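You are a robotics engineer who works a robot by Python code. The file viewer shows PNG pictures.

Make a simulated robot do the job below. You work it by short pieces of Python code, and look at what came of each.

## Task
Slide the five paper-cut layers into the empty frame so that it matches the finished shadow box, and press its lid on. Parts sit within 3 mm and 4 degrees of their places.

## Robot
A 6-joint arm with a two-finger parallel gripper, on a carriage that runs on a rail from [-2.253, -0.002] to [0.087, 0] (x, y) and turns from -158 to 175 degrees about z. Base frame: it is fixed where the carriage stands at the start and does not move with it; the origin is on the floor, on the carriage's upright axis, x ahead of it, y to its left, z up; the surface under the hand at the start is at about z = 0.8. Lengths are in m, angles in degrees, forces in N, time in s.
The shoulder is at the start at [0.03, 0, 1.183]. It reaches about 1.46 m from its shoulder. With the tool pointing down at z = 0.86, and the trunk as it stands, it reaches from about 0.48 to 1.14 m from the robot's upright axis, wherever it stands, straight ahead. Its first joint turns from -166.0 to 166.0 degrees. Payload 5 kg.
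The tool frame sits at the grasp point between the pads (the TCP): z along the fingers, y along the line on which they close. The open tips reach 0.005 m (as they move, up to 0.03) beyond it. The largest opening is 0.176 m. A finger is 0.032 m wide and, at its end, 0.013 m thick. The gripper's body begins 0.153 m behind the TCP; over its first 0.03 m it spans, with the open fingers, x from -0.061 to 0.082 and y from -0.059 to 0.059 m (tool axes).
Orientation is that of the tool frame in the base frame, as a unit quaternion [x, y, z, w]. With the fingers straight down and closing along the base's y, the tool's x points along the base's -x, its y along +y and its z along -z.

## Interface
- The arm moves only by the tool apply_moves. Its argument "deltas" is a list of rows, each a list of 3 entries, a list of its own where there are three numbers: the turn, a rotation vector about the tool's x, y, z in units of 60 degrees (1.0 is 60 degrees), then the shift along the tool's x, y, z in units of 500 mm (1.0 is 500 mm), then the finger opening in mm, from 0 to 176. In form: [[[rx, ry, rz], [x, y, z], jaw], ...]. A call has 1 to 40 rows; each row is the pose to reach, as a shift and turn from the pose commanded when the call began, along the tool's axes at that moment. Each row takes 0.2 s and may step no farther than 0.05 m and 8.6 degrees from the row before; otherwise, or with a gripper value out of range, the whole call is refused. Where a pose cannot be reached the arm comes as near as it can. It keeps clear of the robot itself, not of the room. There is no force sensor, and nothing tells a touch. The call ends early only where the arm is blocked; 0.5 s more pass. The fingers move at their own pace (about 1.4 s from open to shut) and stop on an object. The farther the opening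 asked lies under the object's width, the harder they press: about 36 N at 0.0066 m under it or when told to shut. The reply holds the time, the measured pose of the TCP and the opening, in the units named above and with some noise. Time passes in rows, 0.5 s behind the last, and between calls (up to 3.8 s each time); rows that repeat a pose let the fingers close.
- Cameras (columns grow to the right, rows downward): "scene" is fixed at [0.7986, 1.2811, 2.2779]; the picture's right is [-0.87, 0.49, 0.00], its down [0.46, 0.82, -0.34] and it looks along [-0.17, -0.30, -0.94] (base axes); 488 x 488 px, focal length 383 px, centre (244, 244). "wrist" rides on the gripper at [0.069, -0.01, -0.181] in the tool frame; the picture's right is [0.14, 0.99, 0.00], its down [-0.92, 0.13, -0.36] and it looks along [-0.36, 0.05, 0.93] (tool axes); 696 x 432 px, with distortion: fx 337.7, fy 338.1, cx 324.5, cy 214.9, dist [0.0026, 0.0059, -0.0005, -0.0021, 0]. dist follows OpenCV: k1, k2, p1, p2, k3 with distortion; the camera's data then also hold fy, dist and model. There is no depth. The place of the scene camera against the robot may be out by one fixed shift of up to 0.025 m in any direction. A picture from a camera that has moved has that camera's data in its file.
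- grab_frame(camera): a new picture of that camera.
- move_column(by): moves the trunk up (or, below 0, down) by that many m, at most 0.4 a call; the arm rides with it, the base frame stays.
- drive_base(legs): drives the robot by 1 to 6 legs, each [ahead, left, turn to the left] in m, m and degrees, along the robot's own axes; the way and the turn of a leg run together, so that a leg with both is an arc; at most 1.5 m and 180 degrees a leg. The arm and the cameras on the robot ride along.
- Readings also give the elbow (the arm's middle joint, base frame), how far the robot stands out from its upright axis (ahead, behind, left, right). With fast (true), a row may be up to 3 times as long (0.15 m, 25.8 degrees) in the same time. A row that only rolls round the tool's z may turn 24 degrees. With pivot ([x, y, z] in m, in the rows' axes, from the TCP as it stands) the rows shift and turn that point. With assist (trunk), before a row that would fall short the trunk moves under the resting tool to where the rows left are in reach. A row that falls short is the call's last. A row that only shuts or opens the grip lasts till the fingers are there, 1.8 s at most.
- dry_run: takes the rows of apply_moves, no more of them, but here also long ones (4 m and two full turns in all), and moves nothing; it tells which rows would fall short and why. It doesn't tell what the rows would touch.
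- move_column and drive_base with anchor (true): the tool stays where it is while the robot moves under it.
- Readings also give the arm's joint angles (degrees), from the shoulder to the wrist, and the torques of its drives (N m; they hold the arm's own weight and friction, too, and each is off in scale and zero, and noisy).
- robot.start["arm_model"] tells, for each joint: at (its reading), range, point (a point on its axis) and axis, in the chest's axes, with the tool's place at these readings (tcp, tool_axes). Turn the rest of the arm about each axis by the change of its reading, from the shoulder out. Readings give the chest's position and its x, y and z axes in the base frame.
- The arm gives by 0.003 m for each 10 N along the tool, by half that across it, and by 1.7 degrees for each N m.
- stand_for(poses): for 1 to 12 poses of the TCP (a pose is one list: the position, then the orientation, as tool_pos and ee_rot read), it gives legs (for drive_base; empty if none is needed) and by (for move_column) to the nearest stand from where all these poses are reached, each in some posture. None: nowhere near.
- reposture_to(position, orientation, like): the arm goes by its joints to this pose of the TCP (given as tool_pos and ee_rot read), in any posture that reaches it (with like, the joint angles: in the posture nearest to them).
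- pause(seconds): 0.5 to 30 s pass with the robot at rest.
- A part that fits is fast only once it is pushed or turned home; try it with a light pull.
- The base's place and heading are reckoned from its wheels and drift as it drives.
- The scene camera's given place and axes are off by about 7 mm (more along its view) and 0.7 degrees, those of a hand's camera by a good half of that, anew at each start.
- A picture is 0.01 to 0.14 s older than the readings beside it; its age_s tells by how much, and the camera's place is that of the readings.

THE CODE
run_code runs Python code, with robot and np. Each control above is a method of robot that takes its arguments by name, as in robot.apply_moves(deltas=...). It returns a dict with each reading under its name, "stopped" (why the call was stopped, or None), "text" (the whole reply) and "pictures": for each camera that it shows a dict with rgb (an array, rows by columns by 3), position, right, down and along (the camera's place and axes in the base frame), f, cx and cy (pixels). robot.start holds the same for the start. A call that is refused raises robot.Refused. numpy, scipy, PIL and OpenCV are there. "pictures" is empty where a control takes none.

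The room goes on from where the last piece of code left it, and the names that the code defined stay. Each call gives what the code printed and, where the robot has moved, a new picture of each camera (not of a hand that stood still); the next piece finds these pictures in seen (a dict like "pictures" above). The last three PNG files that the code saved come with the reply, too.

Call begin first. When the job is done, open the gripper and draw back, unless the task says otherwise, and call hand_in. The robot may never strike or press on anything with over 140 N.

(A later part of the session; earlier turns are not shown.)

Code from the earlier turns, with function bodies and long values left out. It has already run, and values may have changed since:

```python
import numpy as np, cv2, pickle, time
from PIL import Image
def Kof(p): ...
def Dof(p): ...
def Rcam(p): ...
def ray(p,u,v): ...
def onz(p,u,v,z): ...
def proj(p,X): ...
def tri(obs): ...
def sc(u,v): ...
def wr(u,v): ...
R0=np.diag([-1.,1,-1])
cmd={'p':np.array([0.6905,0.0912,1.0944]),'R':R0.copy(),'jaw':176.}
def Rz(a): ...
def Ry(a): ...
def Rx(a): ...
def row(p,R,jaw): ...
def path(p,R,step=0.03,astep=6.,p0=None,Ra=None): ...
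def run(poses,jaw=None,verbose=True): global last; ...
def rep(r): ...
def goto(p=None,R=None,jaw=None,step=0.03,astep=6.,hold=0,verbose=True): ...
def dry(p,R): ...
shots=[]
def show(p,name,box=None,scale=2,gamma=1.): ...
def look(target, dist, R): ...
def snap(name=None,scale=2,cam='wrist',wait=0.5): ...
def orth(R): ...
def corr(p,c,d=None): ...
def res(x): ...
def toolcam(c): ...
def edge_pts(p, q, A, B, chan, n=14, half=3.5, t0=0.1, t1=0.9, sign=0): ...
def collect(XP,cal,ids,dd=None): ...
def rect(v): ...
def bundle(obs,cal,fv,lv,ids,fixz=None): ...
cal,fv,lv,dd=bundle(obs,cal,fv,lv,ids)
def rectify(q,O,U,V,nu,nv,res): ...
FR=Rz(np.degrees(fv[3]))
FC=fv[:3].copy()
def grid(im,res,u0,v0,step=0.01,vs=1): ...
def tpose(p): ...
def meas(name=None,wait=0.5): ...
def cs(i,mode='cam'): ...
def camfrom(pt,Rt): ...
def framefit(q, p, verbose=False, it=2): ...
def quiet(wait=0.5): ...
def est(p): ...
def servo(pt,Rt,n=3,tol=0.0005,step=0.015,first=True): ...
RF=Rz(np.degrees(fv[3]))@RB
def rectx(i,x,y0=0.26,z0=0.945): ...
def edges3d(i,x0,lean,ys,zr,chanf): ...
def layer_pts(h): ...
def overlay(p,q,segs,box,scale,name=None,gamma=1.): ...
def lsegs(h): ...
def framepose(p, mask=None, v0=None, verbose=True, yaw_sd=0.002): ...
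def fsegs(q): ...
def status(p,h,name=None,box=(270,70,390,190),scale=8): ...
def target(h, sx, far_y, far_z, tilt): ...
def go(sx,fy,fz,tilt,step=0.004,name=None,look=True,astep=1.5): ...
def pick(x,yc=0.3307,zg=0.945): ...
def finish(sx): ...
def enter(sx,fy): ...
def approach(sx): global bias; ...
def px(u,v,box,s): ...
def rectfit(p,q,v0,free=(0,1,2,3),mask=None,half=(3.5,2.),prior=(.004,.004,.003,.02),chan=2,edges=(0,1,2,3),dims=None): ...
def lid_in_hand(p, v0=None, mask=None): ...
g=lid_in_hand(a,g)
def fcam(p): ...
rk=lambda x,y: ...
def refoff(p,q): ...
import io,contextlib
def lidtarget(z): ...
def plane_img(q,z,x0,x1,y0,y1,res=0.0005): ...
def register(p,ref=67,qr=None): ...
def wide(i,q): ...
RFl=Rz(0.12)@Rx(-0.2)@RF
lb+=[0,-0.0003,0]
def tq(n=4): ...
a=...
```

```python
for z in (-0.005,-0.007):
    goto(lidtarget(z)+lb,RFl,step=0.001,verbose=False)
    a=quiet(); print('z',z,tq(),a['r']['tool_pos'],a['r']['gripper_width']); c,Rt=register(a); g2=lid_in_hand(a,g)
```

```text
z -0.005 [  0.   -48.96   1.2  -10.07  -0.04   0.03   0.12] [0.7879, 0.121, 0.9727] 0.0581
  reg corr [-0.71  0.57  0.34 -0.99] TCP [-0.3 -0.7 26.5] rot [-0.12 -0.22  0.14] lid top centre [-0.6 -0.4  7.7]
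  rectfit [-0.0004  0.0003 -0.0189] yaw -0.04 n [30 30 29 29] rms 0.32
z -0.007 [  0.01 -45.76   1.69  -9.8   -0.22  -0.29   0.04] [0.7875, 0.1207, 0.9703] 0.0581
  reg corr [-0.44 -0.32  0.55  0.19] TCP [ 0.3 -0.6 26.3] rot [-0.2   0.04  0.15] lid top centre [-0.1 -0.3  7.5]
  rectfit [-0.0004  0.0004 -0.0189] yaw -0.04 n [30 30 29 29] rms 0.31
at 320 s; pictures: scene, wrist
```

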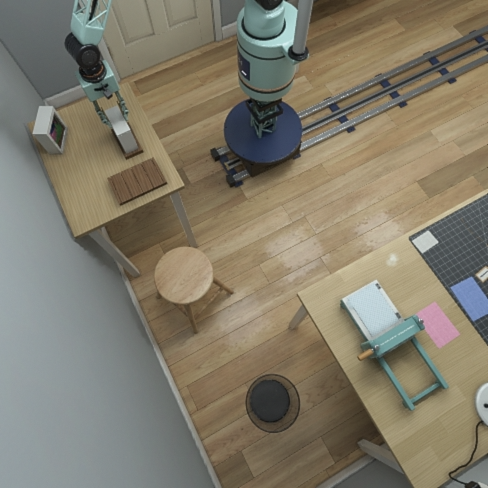

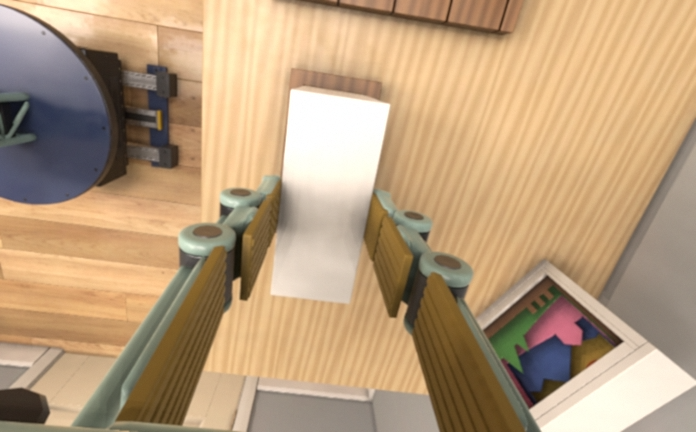

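```python
goto(lidtarget(-0.0005)+lb,RFl,step=0.002,verbose=False)
goto(jaw=76,hold=3,verbose=False)
goto(cmd['p']+[0,0,0.04],step=0.008,verbose=False)
a=meas(); 
v=rectfit(a,camfrom(*est(a)),np.r_[fv[:2],fv[2]+0.008,fv[3:]]); print((v[:3]-FC)*1000)
goto([0.70,0.125,1.06],R0,jaw=140,verbose=False)
R6=Ry(-12)@R0
for p in ([0.64,0.125,0.98],[0.62,0.125,0.94]): dry(p,R6)
```

```text
shot 106 t 324.0 pos [0.7863, 0.1216, 1.0112] err mm [ 0.4  0.4 -0.3] deg [-0.04  0.08  0.06] w 0.076 q [-9.2, 37.2, 0.0, 102.5, -0.2, 40.5, 99.1]
   cam-based [0.7865 0.1213 1.0113] err [ 0.6  0.1 -0.2] [0.02 0.14 0.05]
  rectfit [0.7866 0.1211 0.9538] yaw 0.18 n [30 30 30 30] rms 0.18
[-0.117   0.0688  8.5008]
every row is in reach
every row is in reach
at 328 s; pictures: scene, wrist
```

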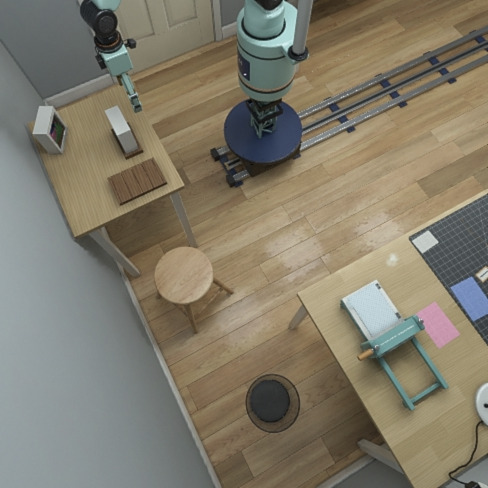

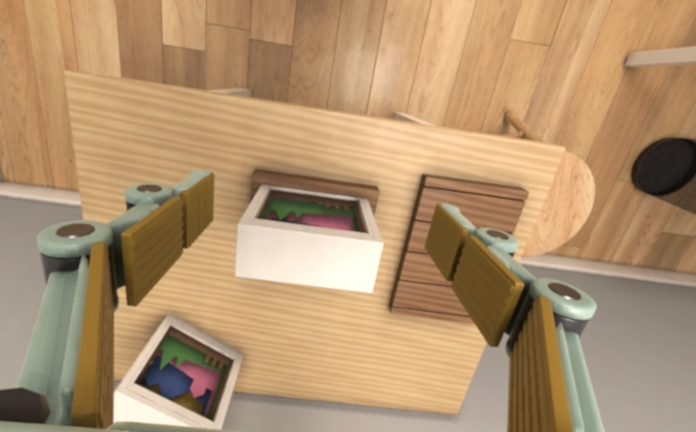

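```python
goto([0.64,0.125,0.98],R6,step=0.02,verbose=False)
goto([0.63,0.125,0.90],R6,step=0.015,verbose=False)
a=meas(); iF=len(shots)-1
b=dict(a);b['rgb']=a['rgb'][::-1,::-1]
show(b,'a.png',box=(270,20,500,220),scale=5,gamma=0.75)
```

```text
shot 107 t 332.3 pos [0.6306, 0.1242, 0.8985] err mm [ 0.6 -0.8 -1.5] deg [ 0.22 -0.05  0.14] w 0.1395 q [-13.0, 36.1, 0.0, 133.9, -124.6, 3.1, 137.3]
   cam-based [0.6311 0.1231 0.8995] err [ 1.1 -1.9 -0.5] [ 0.15 -0.05  0.05]
at 332 s; pictures: scene, wrist, a.png
```

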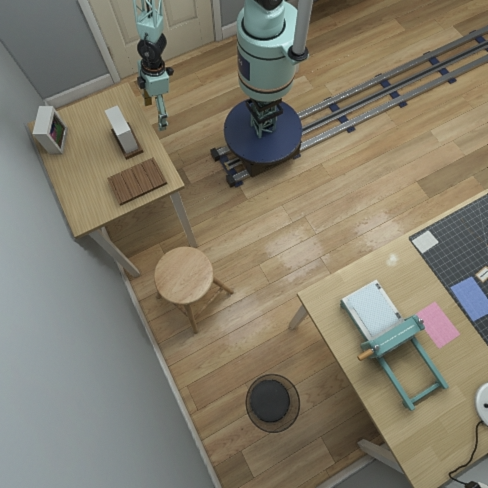

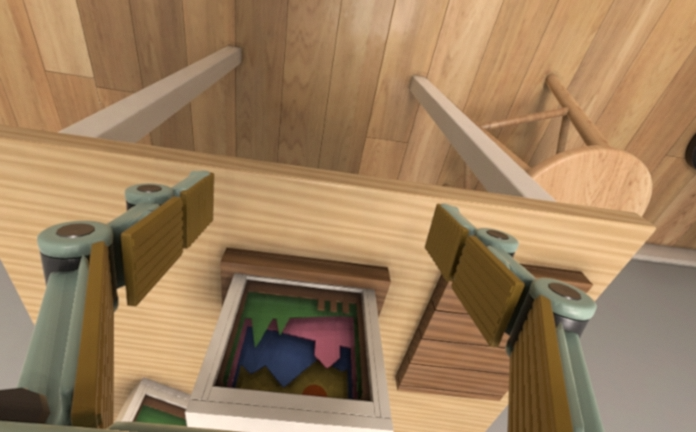

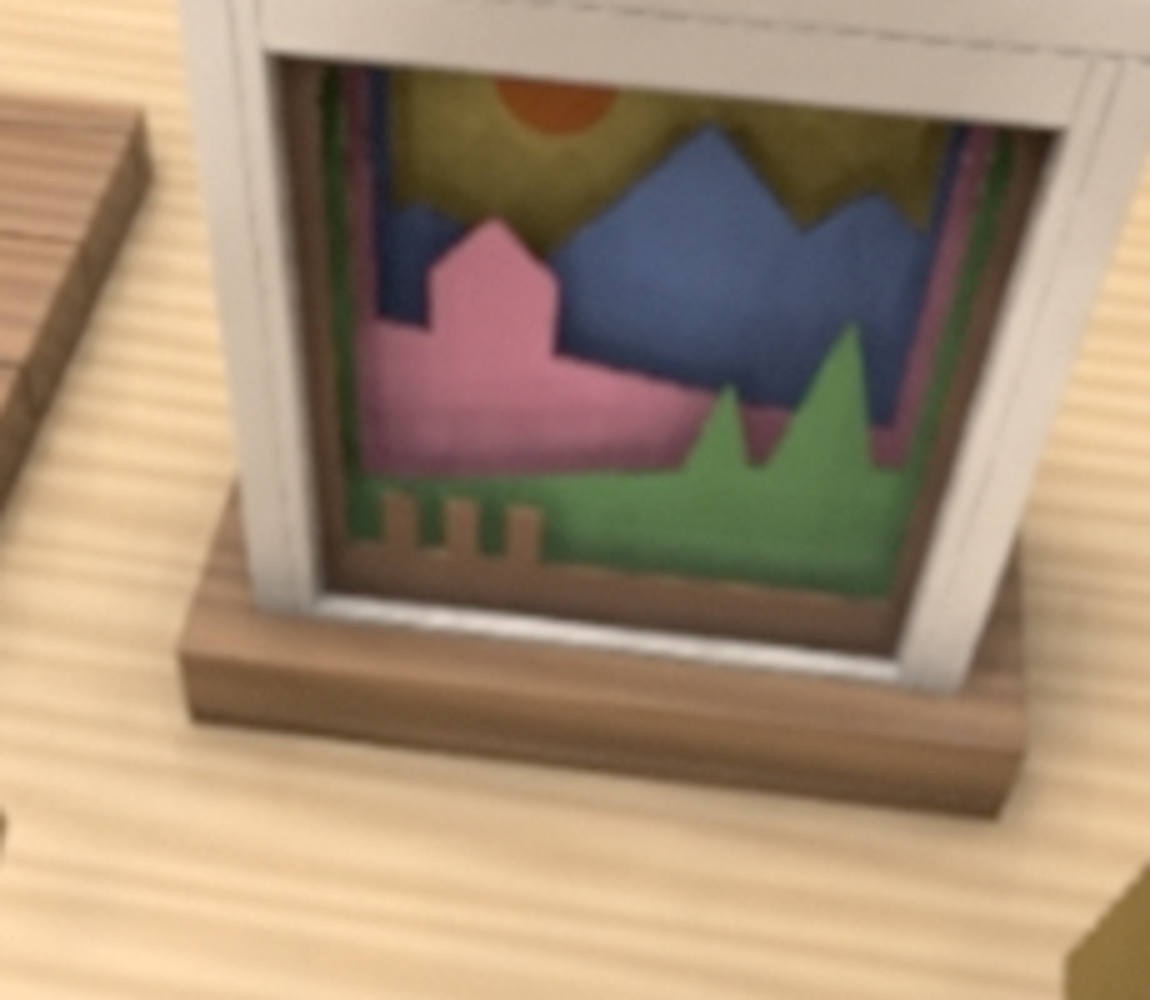

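```python
goto([0.64,0.125,0.98],R6,step=0.008)
a=meas(); iG=len(shots)-1
goto([0.70,0.125,1.06],R0,step=0.015)
# finished box pose from shot 3 / 2 / 12 / 95
q3=cs(3)
def pf(u,v): return (695-(250+(u+.5)/4.5-.5),431-(100+(v+.5)/4.5-.5))
TLc=tri([(cs(3),*pf(215,175)),(cs(2),*wr(763,499)),(camfrom(*est(shots[95])),*wr(1287,672)),(camfrom(*est(shots[31])),*wr(1083,537))])
TRc=tri([(cs(3),*pf(1000,272)),(cs(2),*wr(508,476)),(camfrom(*est(shots[31])),*wr(905,690))]); print(TLc,TRc)
A,B=TLc[0],TRc[0]; u=(B-A);u[2]=0;u/=np.linalg.norm(u); mid=(A+B)/2
im1=grid(rectify(q3,mid-0.08*u+[0,0,0.01],u,np.array([0,0,-1.]),640,680,0.00025),0.00025,-0.08,0.01,vs=-1)
def mine(i): return grid(rectify(camfrom(*est(shots[i])),FC+FR@[-0.029,0.08,0.018],-FR[:,1],np.array([0,0,-1.]),640,680,0.00025),0.00025,-0.08,0.01,vs=-1)
im=np.hstack([im1,mine(iF)]); Image.fromarray((255*(im/255.)**0.75).astype(np.uint8)).save('a.png')
b=dict(a);b['rgb']=a['rgb'][::-1,::-1]
show(b,'b.png',box=(270,20,500,220),scale=5,gamma=1.2)
```

```text
t 335.0 pos [0.6395, 0.1241, 0.9806] err mm [-0.5 -0.9  0.6] deg [ 0.22 -0.05  0.14] w 0.1393 q [-12.8, 28.6, 0.0, 131.3, -16.7, 8.7, 29.0]
shot 108 t 335.6 pos [0.6395, 0.1243, 0.9807] err mm [-0.5 -0.7  0.7] deg [ 0.22 -0.05  0.14] w 0.1393 q [-12.9, 28.6, 0.0, 131.3, -16.6, 8.7, 29.0]
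   cam-based [0.6404 0.1247 0.9795] err [ 0.4 -0.3 -0.5] [0.23 0.03 0.06]
t 337.4 pos [0.6995, 0.1245, 1.0594] err mm [-0.5 -0.5 -0.6] deg [-0.11 -0.    0.11] w 0.1399 q [-10.6, 28.8, 0.0, 112.5, -0.1, 38.8, 10.6]
(array([1.0652, 0.0413, 0.9479]), [array([ 1.4, -0.5]), array([-1.,  0.]), array([1. , 0.5]), array([-0.3,  0. ])]) (array([ 0.9997, -0.0814,  0.9476]), [array([2.2, 0.1]), array([-0.2, -1.7]), array([0.4, 1.9])])
at 337 s; pictures: scene, wrist, a.png, b.png
```

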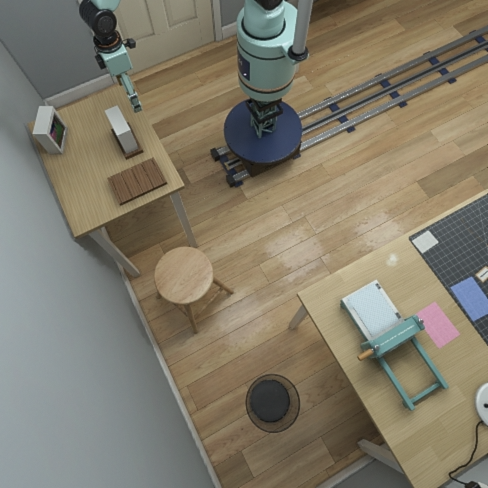

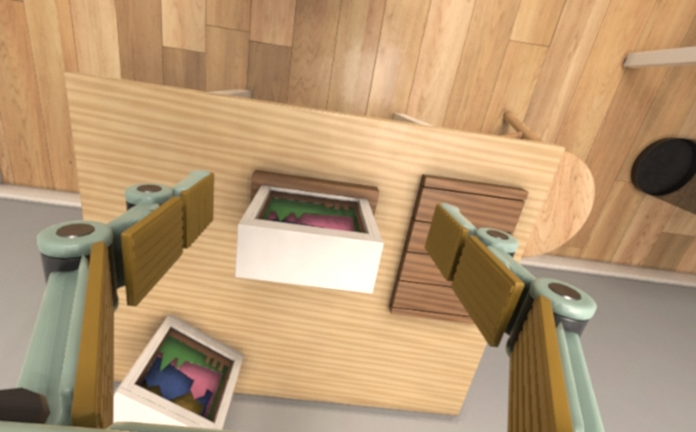

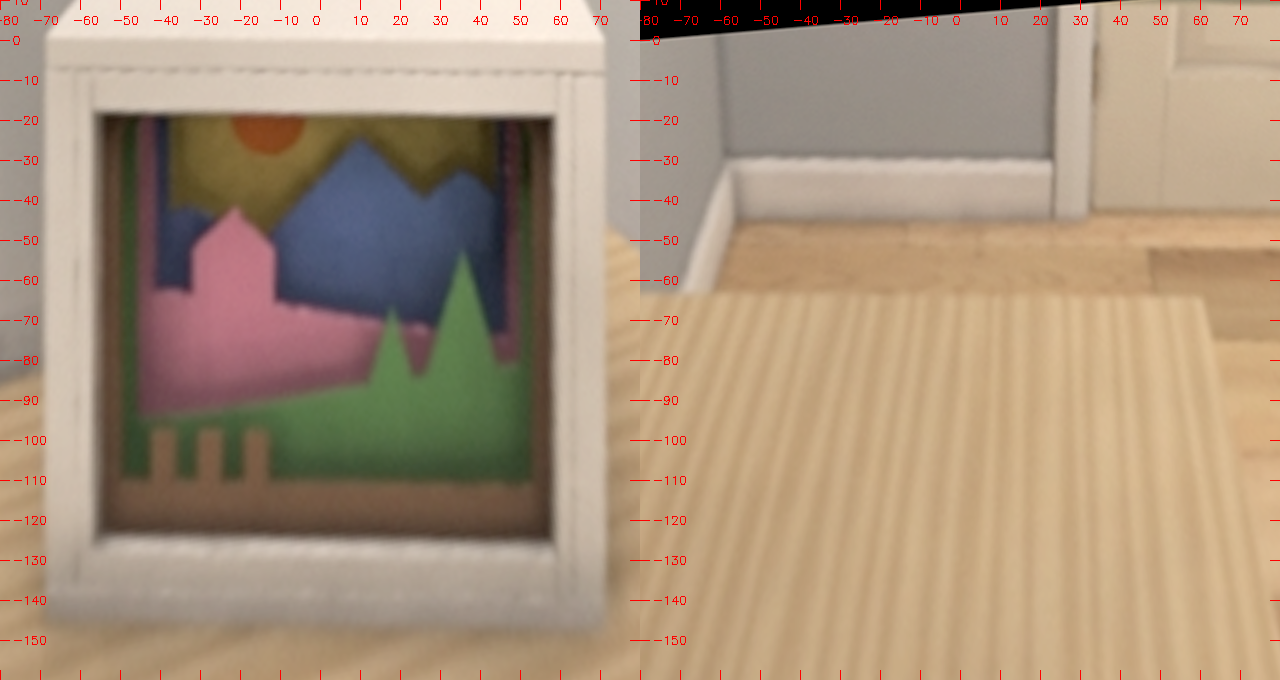

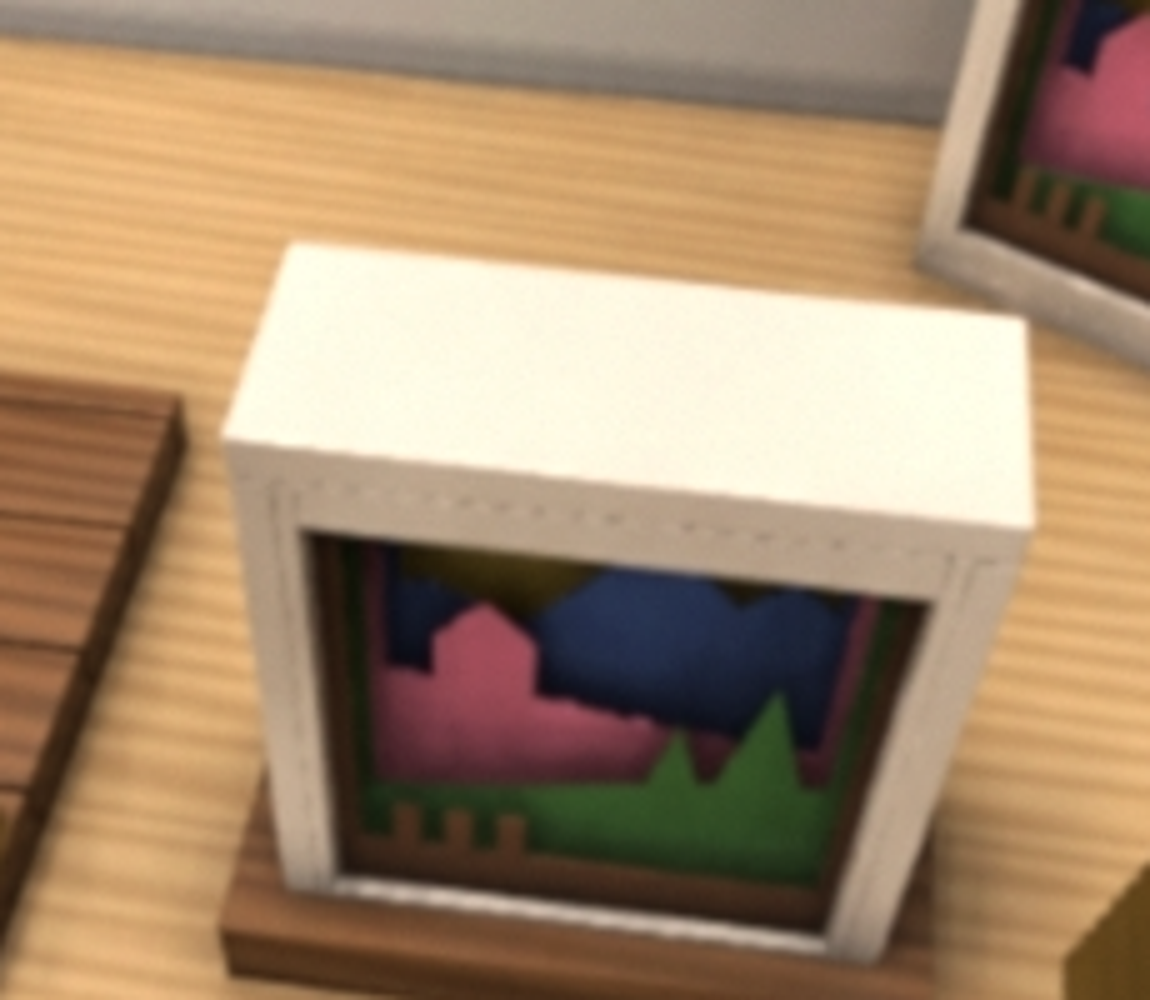

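```python
def mine(i):
    q=camfrom(*est(shots[i])); q['rgb']=shots[i]['rgb']
    return grid(rectify(q,FC+FR@[-0.029,0.08,0.018],-FR[:,1],np.array([0,0,-1.]),640,680,0.00025),0.00025,-0.08,0.01,vs=-1)
im=np.hstack([im1,mine(iF)]); Image.fromarray((255*(im/255.)**0.75).astype(np.uint8)).save('a.png')
goto(lidtarget(0.06)+[0,0.0003,0],RF,jaw=76,verbose=False)
goto(lidtarget(0.015)+[0,0.0003,0],RF,step=0.008,verbose=False)
goto(lidtarget(0.001)+[-0.0003,0.0003,0],RF,step=0.003,verbose=False)
a=quiet(); print(tq()); register(a); g3=lid_in_hand(a,g)
```

```text
[  0.93 -59.76   1.33 -13.84  -0.11   0.3    0.02]
  reg corr [-0.27  0.22 -0.93 -0.55] TCP [ 1.6 -1.1 27.2] rot [ 0.08  0.   -0.01] lid top centre [ 1.3 -0.7  8.4]
  rectfit [-0.002   0.0008 -0.0194] yaw -0.04 n [30 30 30 30] rms 0.43
at 347 s; pictures: scene, wrist, a.png
```

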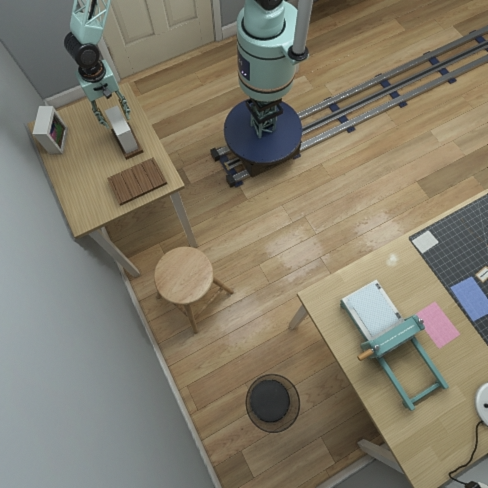

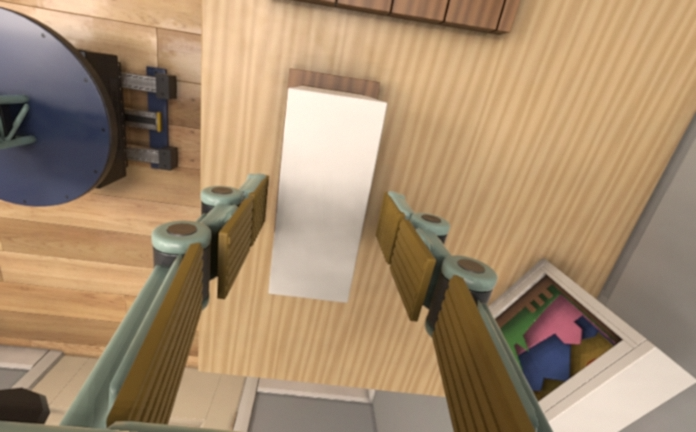

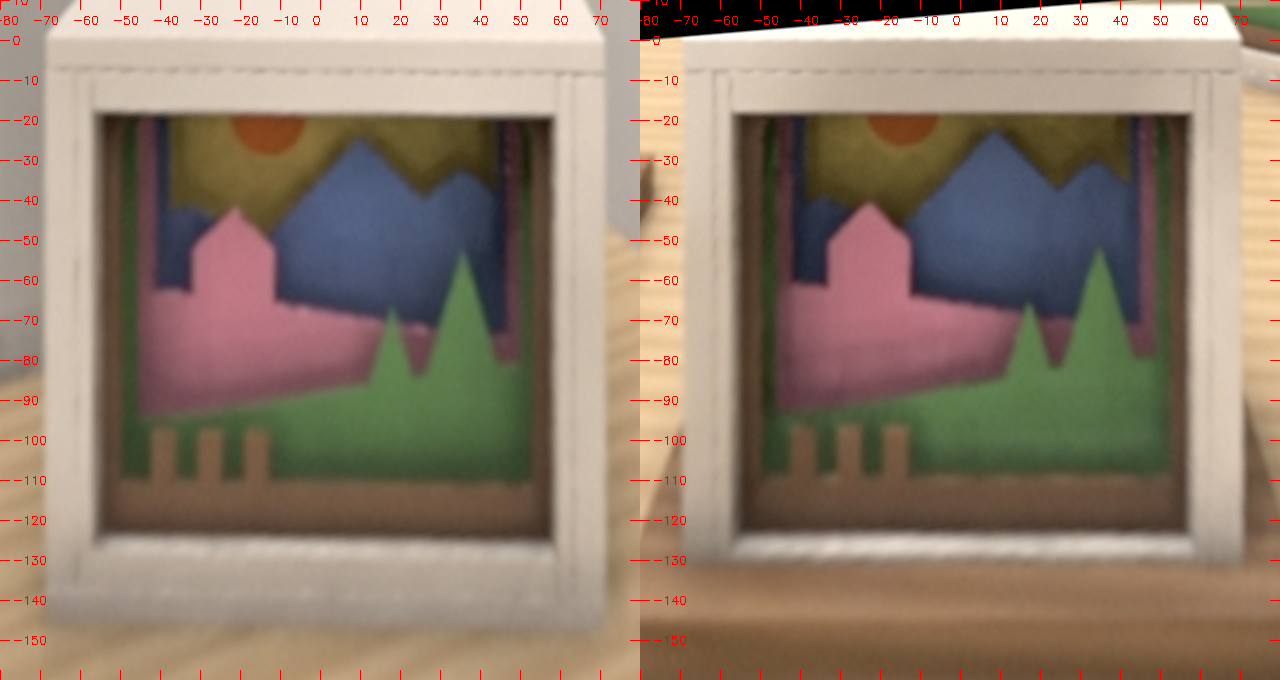

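```python
goto(cmd['p']+[-0.0012,0.0,-0.0005],step=0.002,hold=1,verbose=False)
a=quiet(); g3=lid_in_hand(a,g)
if abs(g3[0]+0.0003)<0.0009:
    goto(jaw=62,hold=1,verbose=False); goto(jaw=52,hold=4,verbose=False)
    pg=cmd['p'].copy()
    a=quiet(); print('grip',tq(6),a['r']['gripper_width']); register(a); lid_in_hand(a,g)
    for dz in (0.0015,0.003):
        goto(pg+[0,0,dz],step=0.001,verbose=False)
        a=quiet(); print('pull',dz,tq(6)); register(a); lid_in_hand(a,g)
```

```text
rectfit [-0.0007  0.0002 -0.0193] yaw -0.02 n [30 30 29 30] rms 0.35
grip [  0.23 -59.08   1.16 -14.12  -0.1    0.17  -0.01] 0.0581
  reg corr [ 0.2  -0.3   2.61  0.27] TCP [-0.2 -0.6 27. ] rot [ 0.11 -0.17 -0.02] lid top centre [-0.5 -0.2  8.2]
  rectfit [-0.0004  0.0003 -0.0193] yaw -0.02 n [30 30 29 29] rms 0.38
pull 0.0015 [  0.88 -60.29   1.22 -14.26  -0.09   0.19   0.06]
  reg corr [-0.25  0.74 -0.    0.24] TCP [-0.1 -0.4 28. ] rot [ 0.05 -0.1  -0.02] lid top centre [-0.4 -0.   9.2]
  rectfit [-0.0004  0.0002 -0.0193] yaw -0.01 n [30 30 29 29] rms 0.4
pull 0.003 [ -0.24 -58.4    0.73 -14.    -0.02   0.5    0.01]
  reg corr [ 1.62  0.8  -0.58 -0.62] TCP [-0.5 -0.  29.2] rot [ 0.04 -0.02 -0.01] lid top centre [-0.8  0.3 10.4]
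  rectfit [-0.0004  0.0002 -0.0193] yaw -0.03 n [30 30 29 29] rms 0.37
at 362 s; pictures: scene, wrist
```

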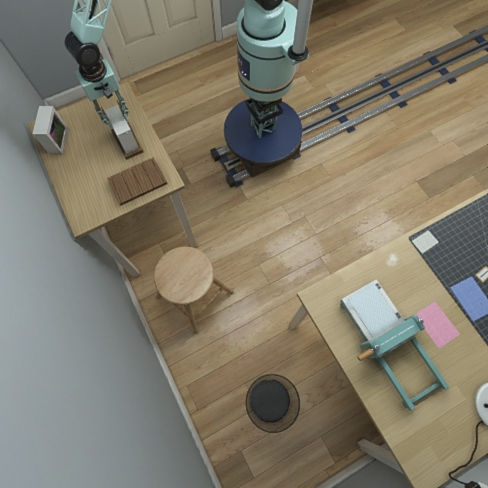

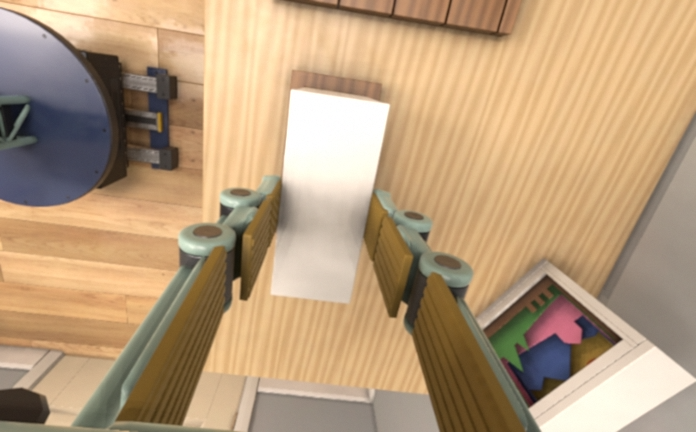

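```python
def scn(n=6):
    ims=[]
    for _ in range(n):
        ims.append(robot.grab_frame(camera='scene')['pictures']['scene']['rgb'].astype(float))
    return np.mean(ims,0).astype(np.uint8)
def wri(n=4):
    return np.mean([robot.grab_frame(camera='wrist')['pictures']['wrist']['rgb'].astype(float) for _ in range(n)],0).astype(np.uint8)
s1=scn(); w1=wri()
goto(pg+[0,0,0.0105],step=0.0015,verbose=False)
a=quiet(); print('pull',tq(8)); register(a); lid_in_hand(a,g)
s2=scn(); w2=wri()
up=lambda im,b,s:np.array(Image.fromarray(im[b[1]:b[3],b[0]:b[2]]).resize(((b[2]-b[0])*s,(b[3]-b[1])*s),Image.BICUBIC))
Image.fromarray(np.hstack([up(s,(98,100,153,165),12) for s in(s1,s2)])).save('a.png')
Image.fromarray(np.vstack([up(s,(275,72,405,112),9) for s in(w1,w2,shots[95]['rgb'])])).save('b.png')
```

```text
pull [  0.34 -59.36   0.87 -14.41  -0.1    0.28   0.04]
  reg corr [ 0.65 -0.48 -0.55  0.94] TCP [-0.7 -0.9 36.7] rot [ 0.11  0.   -0.01] lid top centre [-1.1 -0.6 17.9]
  rectfit [-0.0004  0.0002 -0.0193] yaw -0.02 n [30 29 27 29] rms 0.42
at 368 s; pictures: scene, wrist, a.png, b.png
```

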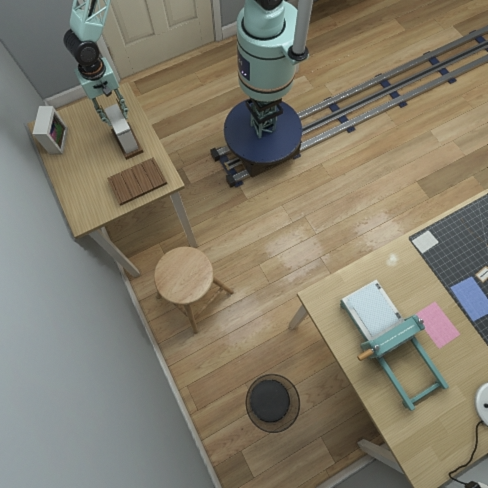

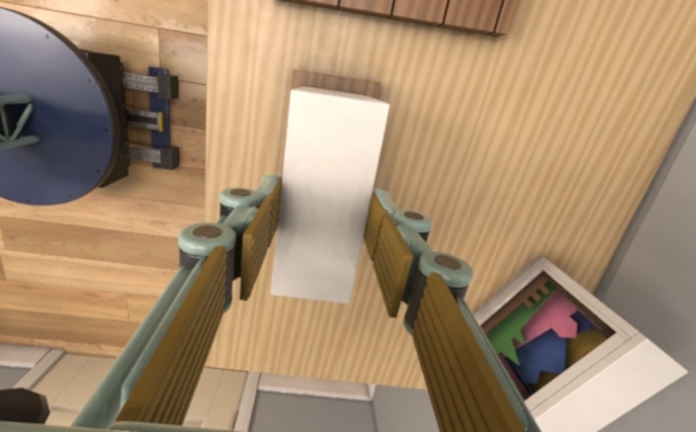

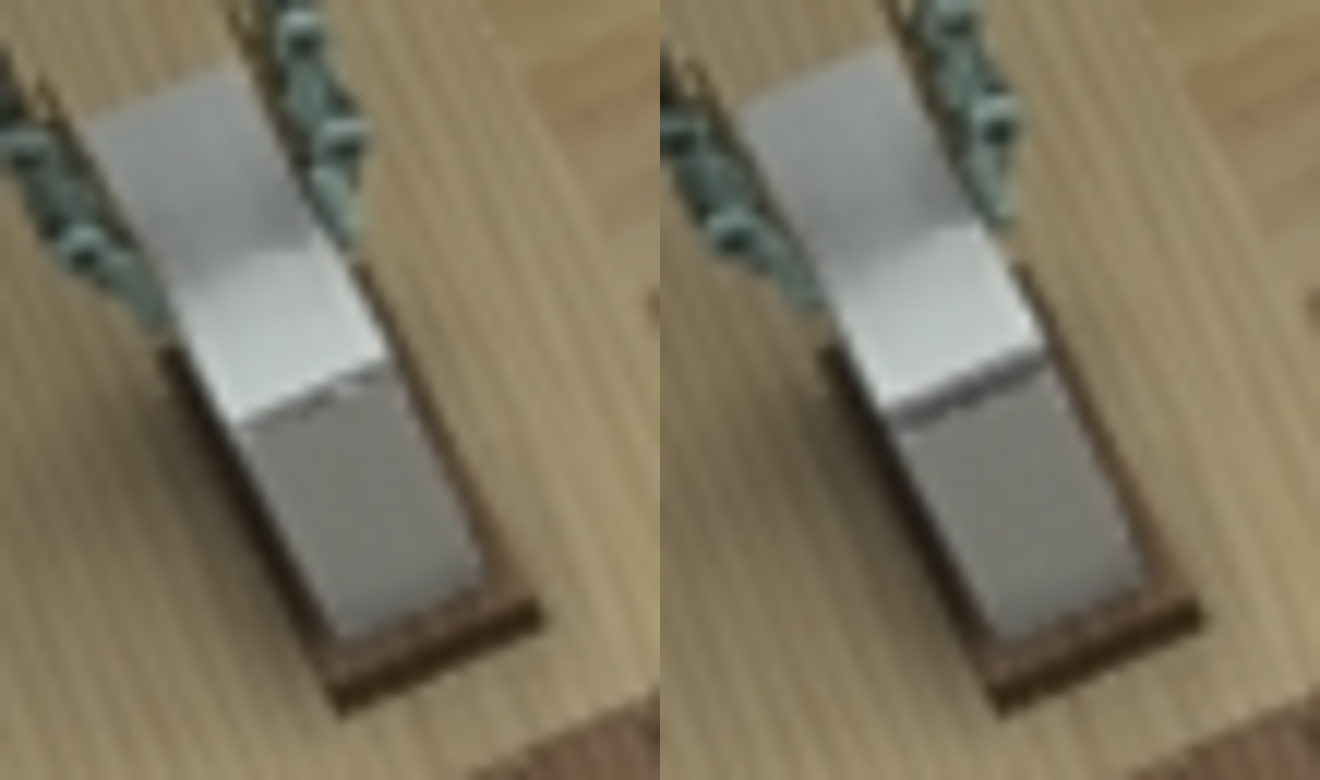

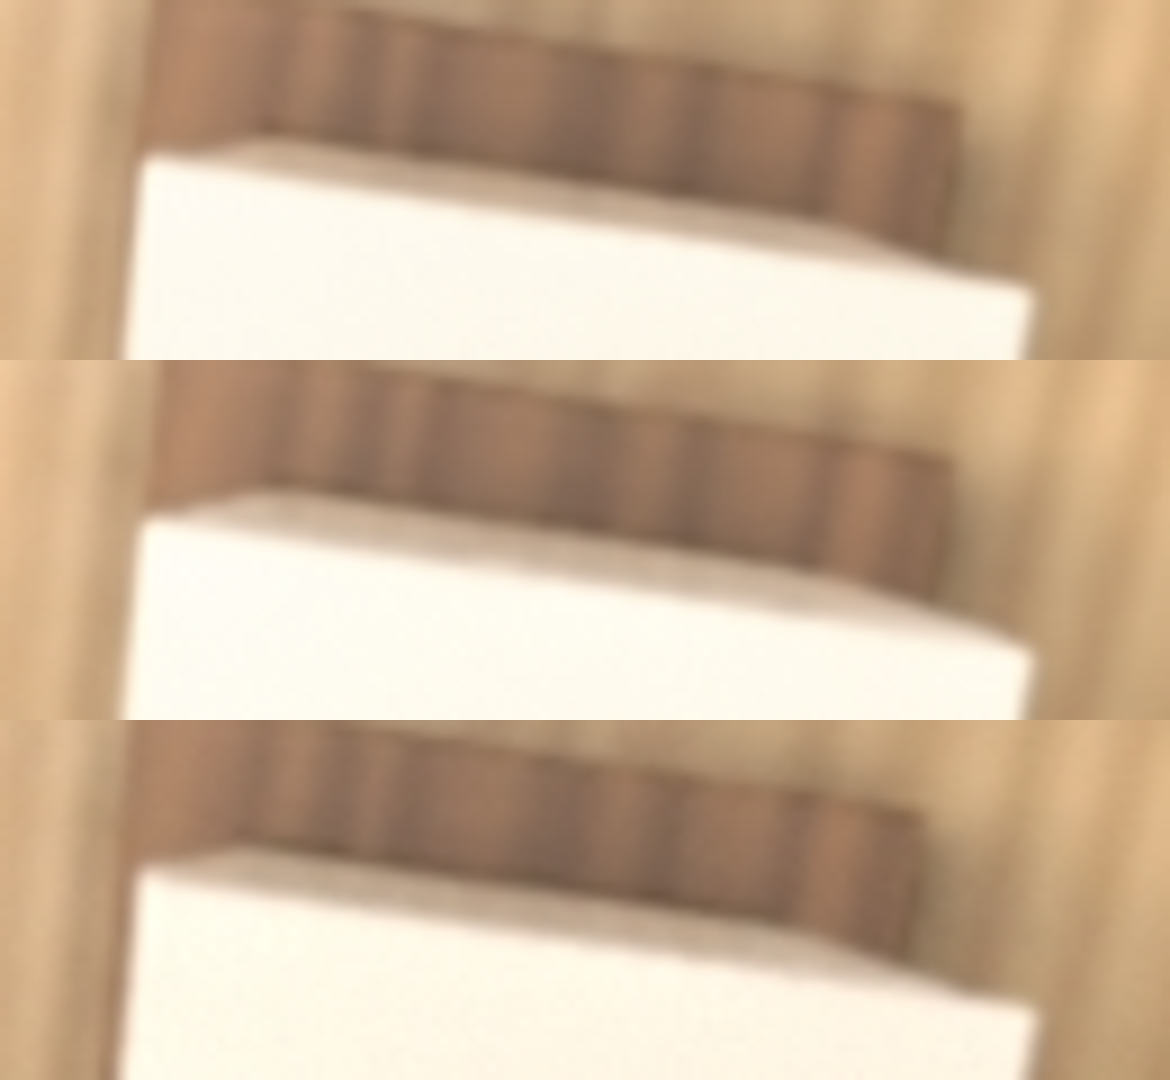

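```python
lid_off=np.array([-0.0004,0.0002,-0.0193])
goto(pg+[0.0004,0.0002,0.006],step=0.0015,verbose=False)
a=quiet(); c,Rt=register(a)
assert abs(c[0])<0.001 and abs(c[1])<0.0009
p0=pg+[0.0004,0.0002,0]
for dz in (0.002,-0.001,-0.005,-0.009,-0.012):
    goto(p0+[0,0,dz],step=0.001,verbose=False)
    a=quiet(); print('dz',dz,tq(4),a['r']['gripper_width']); c,Rt=register(a); g2=lid_in_hand(a,g)
    if dz==-0.001 and c[2]>0.0092: print('not seated'); break
```

```text
reg corr [-0.04 -0.33 -0.03 -0.2 ] TCP [-0.3 -1.5 31.8] rot [ 0.08 -0.05 -0.01] lid top centre [-0.6 -1.3 12.5]
Traceback (most recent call last):
  File "code63", line 4, in <module>
    assert abs(c[0])<0.001 and abs(c[1])<0.0009
           ^^^^^^^^^^^^^^^^^^^^^^^^^^^^^^^^^^^^
AssertionError
at 369 s; pictures: scene, wrist
```

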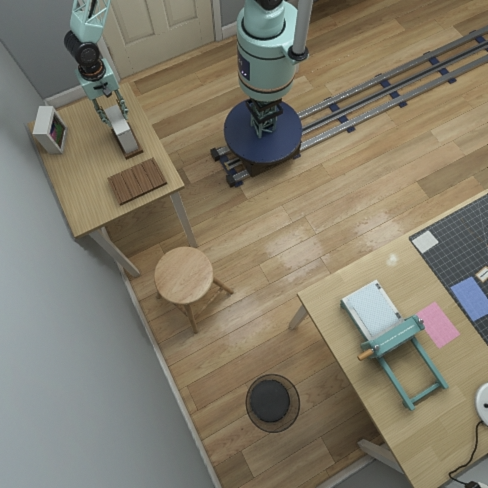

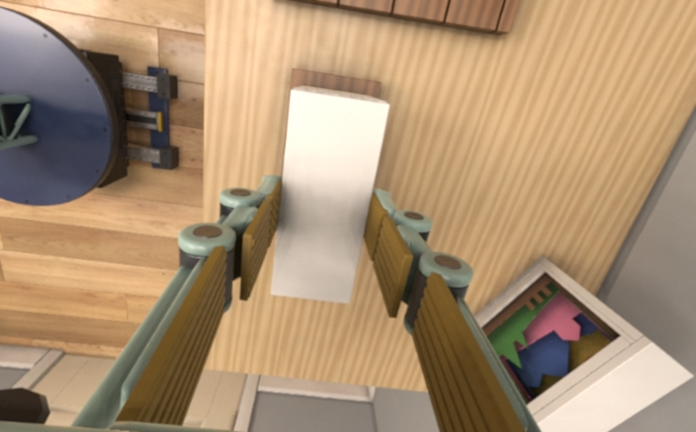

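```python
p0=pg+[0.0006,0.0009,0]
goto(p0+[0,0,0.006],step=0.001,hold=1,verbose=False)
a=quiet(); c,Rt=register(a)
if abs(c[0])<0.001 and abs(c[1])<0.0009:
  for dz in (0.003,-0.001,-0.005,-0.009,-0.012):
    goto(p0+[0,0,dz],step=0.001,verbose=False)
    a=quiet(); print('dz',dz,tq(4),a['r']['gripper_width']); c,Rt=register(a); g2=lid_in_hand(a,g)
    if dz==-0.001 and c[2]>0.0092: print('not seated'); break
```

```text
reg corr [-0.47 -1.12 -0.07  0.12] TCP [ 0.1 -0.8 31.5] rot [ 0.14 -0.09 -0.02] lid top centre [-0.3 -0.6 12.2]
dz 0.003 [  0.2  -60.2    0.73 -14.34  -0.1    0.2    0.08] 0.0581
  reg corr [-0.26 -0.76  0.02 -0.36] TCP [ 0.2 -0.7 29.1] rot [ 0.09 -0.05 -0.01] lid top centre [-0.2 -0.5  9.8]
  rectfit [-0.0004  0.0003 -0.0192] yaw -0.01 n [30 29 29 29] rms 0.38
dz -0.001 [  0.16 -55.66   1.54 -11.59   0.1    0.69  -0.02] 0.0581
  reg corr [1.05 0.82 2.12 0.07] TCP [ 0.  -0.8 27. ] rot [ 0.12 -0.13 -0.02] lid top centre [-0.3 -0.6  7.7]
  rectfit [-0.0004  0.0002 -0.0193] yaw 0.01 n [30 30 29 29] rms 0.37
dz -0.005 [  0.33 -50.93   1.42 -10.8   -0.18  -0.01   0.04] 0.0581
  reg corr [1.12 0.77 2.22 0.08] TCP [ 0.1 -0.7 27. ] rot [ 0.14 -0.06  0.  ] lid top centre [-0.3 -0.5  7.7]
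  rectfit [-0.0004  0.0002 -0.0193] yaw -0.0 n [30 30 29 29] rms 0.37
dz -0.009 [  0.39 -42.7    1.55  -8.19  -0.04  -0.35  -0.04] 0.0581
  reg corr [1.1  0.79 2.24 0.06] TCP [ 0.3 -0.7 26.8] rot [ 0.11 -0.08 -0.02] lid top centre [-0.  -0.4  7.5]
  rectfit [-0.0004  0.0002 -0.0191] yaw 0.01 n [30 30 29 29] rms 0.35
dz -0.012 [ -0.84 -38.98   0.58  -6.58   0.27  -0.06   0.1 ] 0.0581
  reg corr [-0.25 -0.03 -0.29 -0.21] TCP [ 0.1 -0.6 26.5] rot [ 0.09 -0.31 -0.04] lid top centre [-0.2 -0.4  7.2]
  rectfit [-0.0004  0.0003 -0.019 ] yaw 0.03 n [30 30 29 29] rms 0.35
at 388 s; pictures: scene, wrist
```

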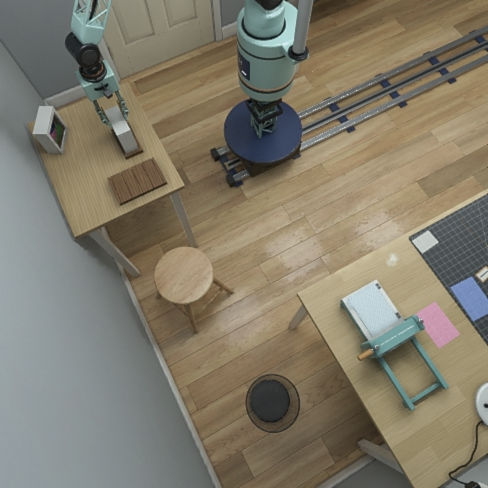

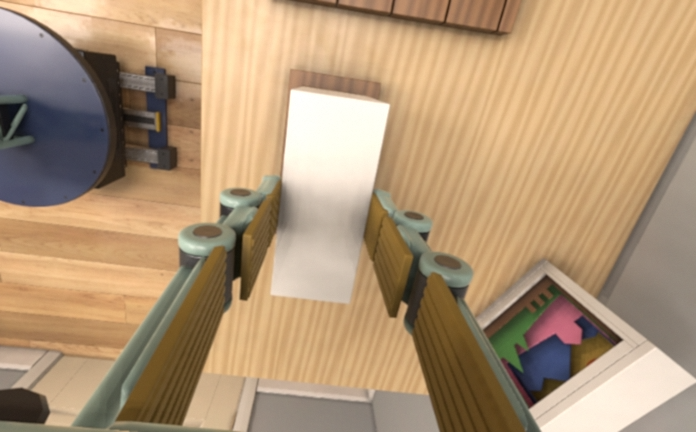

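```python
for dz in (0.001,0.0025,0.004):
    goto(p0+[0,0,dz],step=0.002,verbose=False)
    a=quiet(); print('dz',dz,tq(6),a['r']['gripper_width']); c,Rt=register(a); g2=lid_in_hand(a,g)
s3=scn()
Image.fromarray(np.hstack([up(s,(98,100,153,165),12) for s in(s1,s3)])).save('a.png')
```

```text
dz 0.001 [  0.28 -61.15   1.15 -14.52  -0.12   0.4   -0.04] 0.0581
  reg corr [-0.3   0.38 -1.04  0.6 ] TCP [ 0.2 -0.3 26.9] rot [ 0.04 -0.14 -0.06] lid top centre [-0.2 -0.1  7.6]
  rectfit [-0.0004  0.0002 -0.019 ] yaw 0.02 n [30 30 29 29] rms 0.35
dz 0.0025 [  0.63 -59.45   0.86 -14.5   -0.17   0.26   0.04] 0.0581
  reg corr [ 0.52 -0.1   0.24 -0.52] TCP [-0.6  0.  28.7] rot [ 0.09 -0.07 -0.03] lid top centre [-1.   0.3  9.4]
  rectfit [-0.0004  0.0002 -0.0191] yaw -0.0 n [30 30 29 29] rms 0.37
dz 0.004 [  0.55 -59.36   1.32 -14.14  -0.12   0.24   0.02] 0.0581
  reg corr [-0.06  0.26  0.79 -0.55] TCP [-0.7  0.  30.3] rot [ 0.1  -0.09 -0.03] lid top centre [-1.   0.2 11. ]
  rectfit [-0.0004  0.0003 -0.019 ] yaw 0.01 n [30 30 29 29] rms 0.37
at 402 s; pictures: scene, wrist, a.png
```

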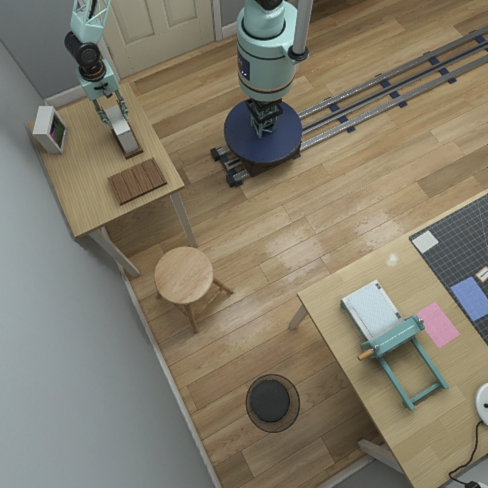

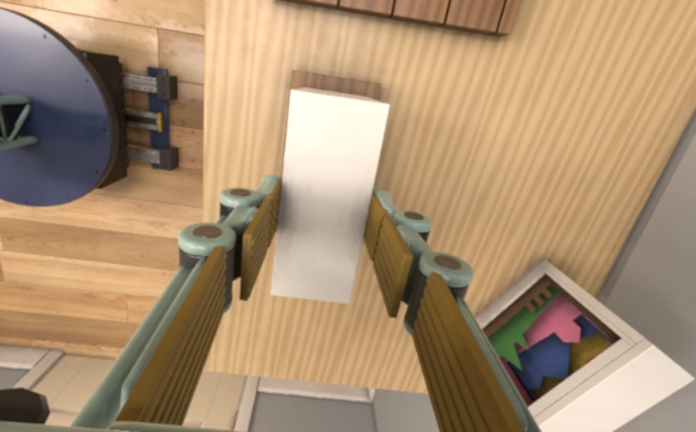

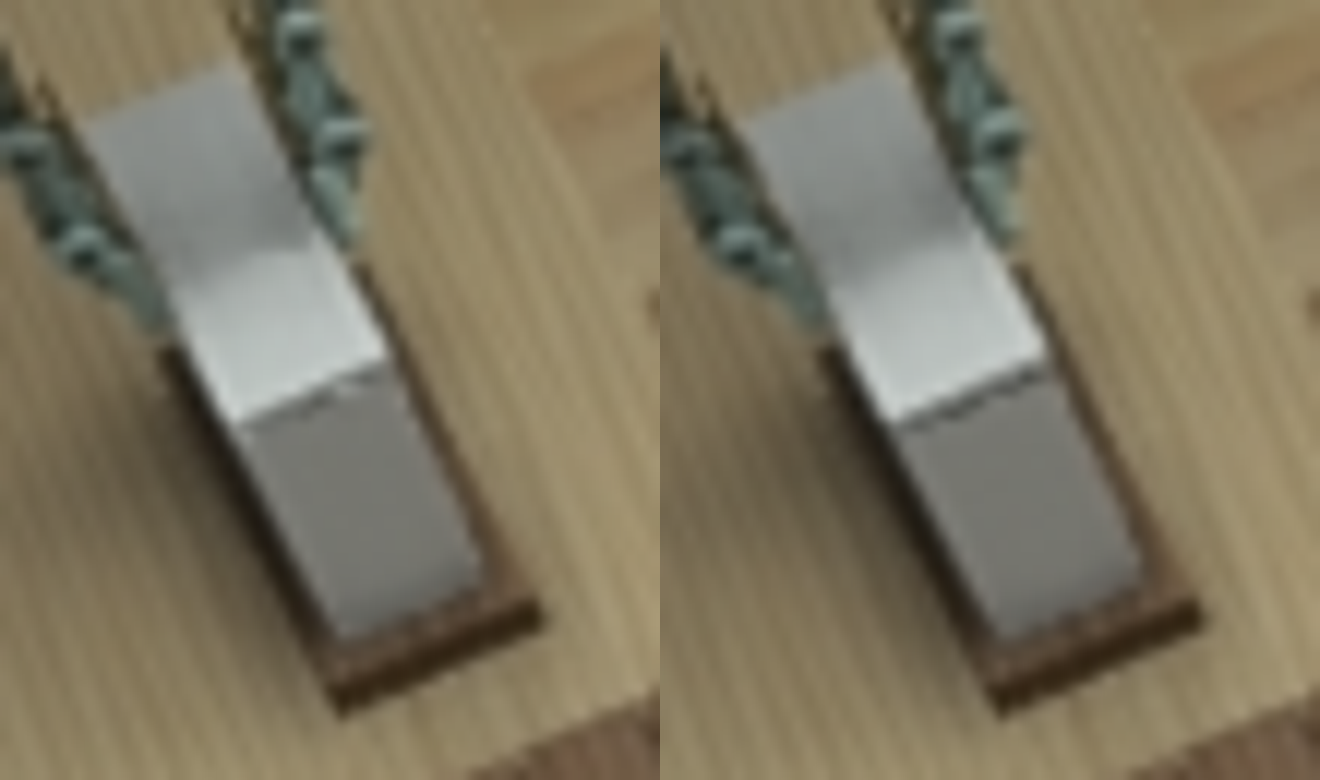

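```python
goto(p0+[0,0,0.0035],step=0.001,verbose=False)
log=[]
def probe(dz,n=10,step=0.0005):
    goto(p0+[0,0,dz],step=step,verbose=False)
    a=quiet(); T=tq(n)
    with contextlib.redirect_stdout(io.StringIO()): c,Rt=register(a)
    print('dz %.1f  j2 %.2f j4 %.2f  lid top'%(dz*1000,T[1],T[3]),np.round(c*1000,1)); return c
for dz in (0.0028,0.002,0.0012,0.0004,-0.0004,-0.0012):
    c=probe(dz,6)
assert c[2]<0.009
probe(-0.005,4,0.001)
for dz in (-0.0005,0.0003,0.0008,0.0013,0.0018,0.0023,0.003):
    probe(dz)
```

```text
dz 2.8  j2 -59.70 j4 -13.80  lid top [-0.9  0.3 10. ]
dz 2.0  j2 -59.43 j4 -14.07  lid top [-1.   0.2  8.7]
dz 1.2  j2 -59.36 j4 -14.01  lid top [-1.   0.2  8.7]
dz 0.4  j2 -58.51 j4 -13.19  lid top [-1.   0.1  7.9]
dz -0.4  j2 -57.14 j4 -12.97  lid top [-0.6 -0.3  7.4]
dz -1.2  j2 -55.80 j4 -12.71  lid top [-0.6 -0.3  7.4]
dz -5.0  j2 -50.77 j4 -10.20  lid top [-0.7 -0.   7.3]
dz -0.5  j2 -57.23 j4 -13.30  lid top [-0.3 -0.2  7.6]
dz 0.3  j2 -59.15 j4 -13.98  lid top [-0.4 -0.2  7.7]
dz 0.8  j2 -59.71 j4 -14.11  lid top [-0.4 -0.1  8.6]
dz 1.3  j2 -59.49 j4 -14.28  lid top [-0.4 -0.1  8.6]
dz 1.8  j2 -59.57 j4 -14.28  lid top [-0.6  0.   9.4]
dz 2.3  j2 -60.14 j4 -14.52  lid top [-0.6 -0.   9.4]
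dz 3.0  j2 -59.82 j4 -14.40  lid top [ 0.1 -0.5 10.1]
at 474 s; pictures: scene, wrist
```

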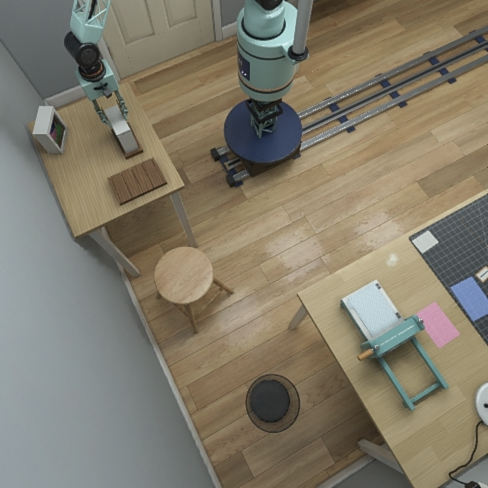

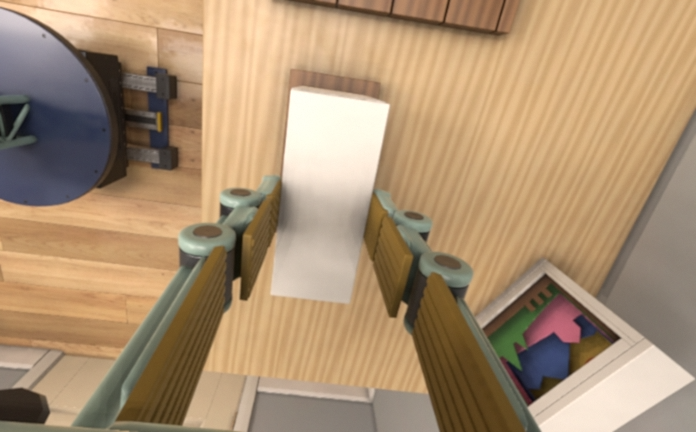

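```python
c=probe(-0.001,3,0.001); assert c[2]<0.009
probe(-0.014,4,0.001)
probe(-0.002,3,0.002)
for dz in (0.0,0.0007,0.0014,0.0021,0.0028):
    c=probe(dz,8)
    if c[2]>0.009: break
lid_in_hand(shots[-1],g)
```

```text
dz -1.0  j2 -56.61 j4 -12.77  lid top [ 0.2 -0.4  8.1]
dz -14.0  j2 -37.28 j4 -6.83  lid top [ 0.2 -0.4  7.1]
dz -2.0  j2 -55.45 j4 -12.08  lid top [-0.4 -0.2  7.8]
dz 0.0  j2 -59.22 j4 -13.93  lid top [-0.6 -0.5  7.9]
dz 0.7  j2 -58.88 j4 -14.06  lid top [-0.6 -0.5  7.9]
dz 1.4  j2 -59.18 j4 -13.87  lid top [-0.6 -0.5  7.9]
dz 2.1  j2 -60.01 j4 -14.28  lid top [-0.   0.6  8.9]
dz 2.8  j2 -59.31 j4 -13.71  lid top [-0.3  0.4  9.6]
  rectfit [-0.0004  0.0003 -0.0187] yaw 0.01 n [30 30 29 29] rms 0.36
at 512 s; pictures: scene, wrist
```

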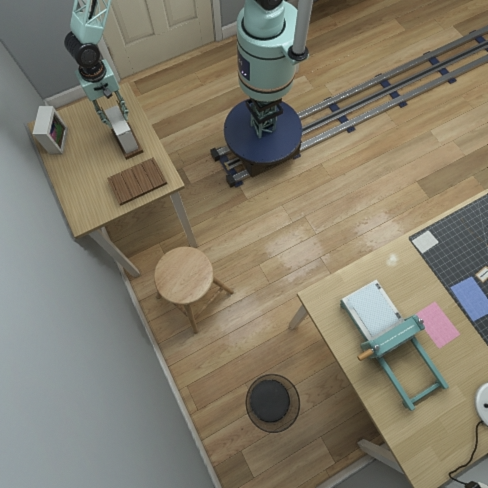

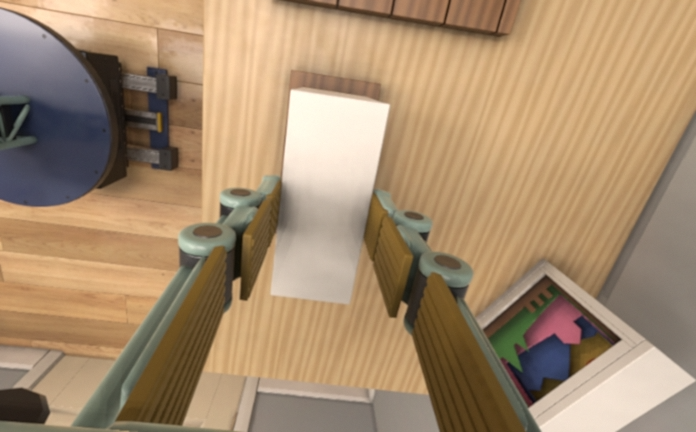

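```python
c=probe(-0.0015,3,0.001); assert c[2]<0.009
goto(p0+[0,0,0.0],step=0.001,verbose=False)
goto(jaw=76,hold=3,verbose=False)
goto(cmd['p']+[0,0,0.03],step=0.008,verbose=False)
goto(jaw=0,hold=6,verbose=False)
pc=FC+[0,0,0.008+0.0245]
goto(pc+[0,0,0.006],RF,step=0.003,verbose=False)
for dz in (0.003,0.0,-0.003,-0.007,-0.011,-0.014):
    goto(pc+[0,0,dz],step=0.001,verbose=False)
    a=quiet(); T=tq(4); print(dz,T,np.round(est(a)[0]-FC,4),a['r']['gripper_width'])
    if T[1]>-35: break
show(a,'a.png')
```

```text
dz -1.5  j2 -55.56 j4 -13.13  lid top [-0.5 -0.3  7.7]
0.003 [  0.41 -58.66   1.06 -14.14  -0.14   0.21   0.04] [ 0.0006 -0.0016  0.0355] 0.0001
0.0 [  0.6  -56.57   1.01 -13.22  -0.25   0.11  -0.01] [ 0.0007 -0.0007  0.0336] 0.0001
-0.003 [  0.93 -51.16   0.98 -10.85  -0.19  -0.22   0.07] [ 0.0012 -0.0006  0.0345] 0.0001
-0.007 [  0.79 -45.38   0.77  -8.93  -0.27  -0.06   0.02] [ 0.0015 -0.0006  0.0346] 0.0001
-0.011 [  1.34 -38.38   0.96  -4.89  -0.2    0.68   0.02] [ 0.0008 -0.0006  0.0345] 0.0001
-0.014 [  0.19 -31.11   1.14  -2.67  -0.22   0.18   0.08] [ 0.0009 -0.0006  0.0344] 0.0001
at 544 s; pictures: scene, wrist, a.png
```

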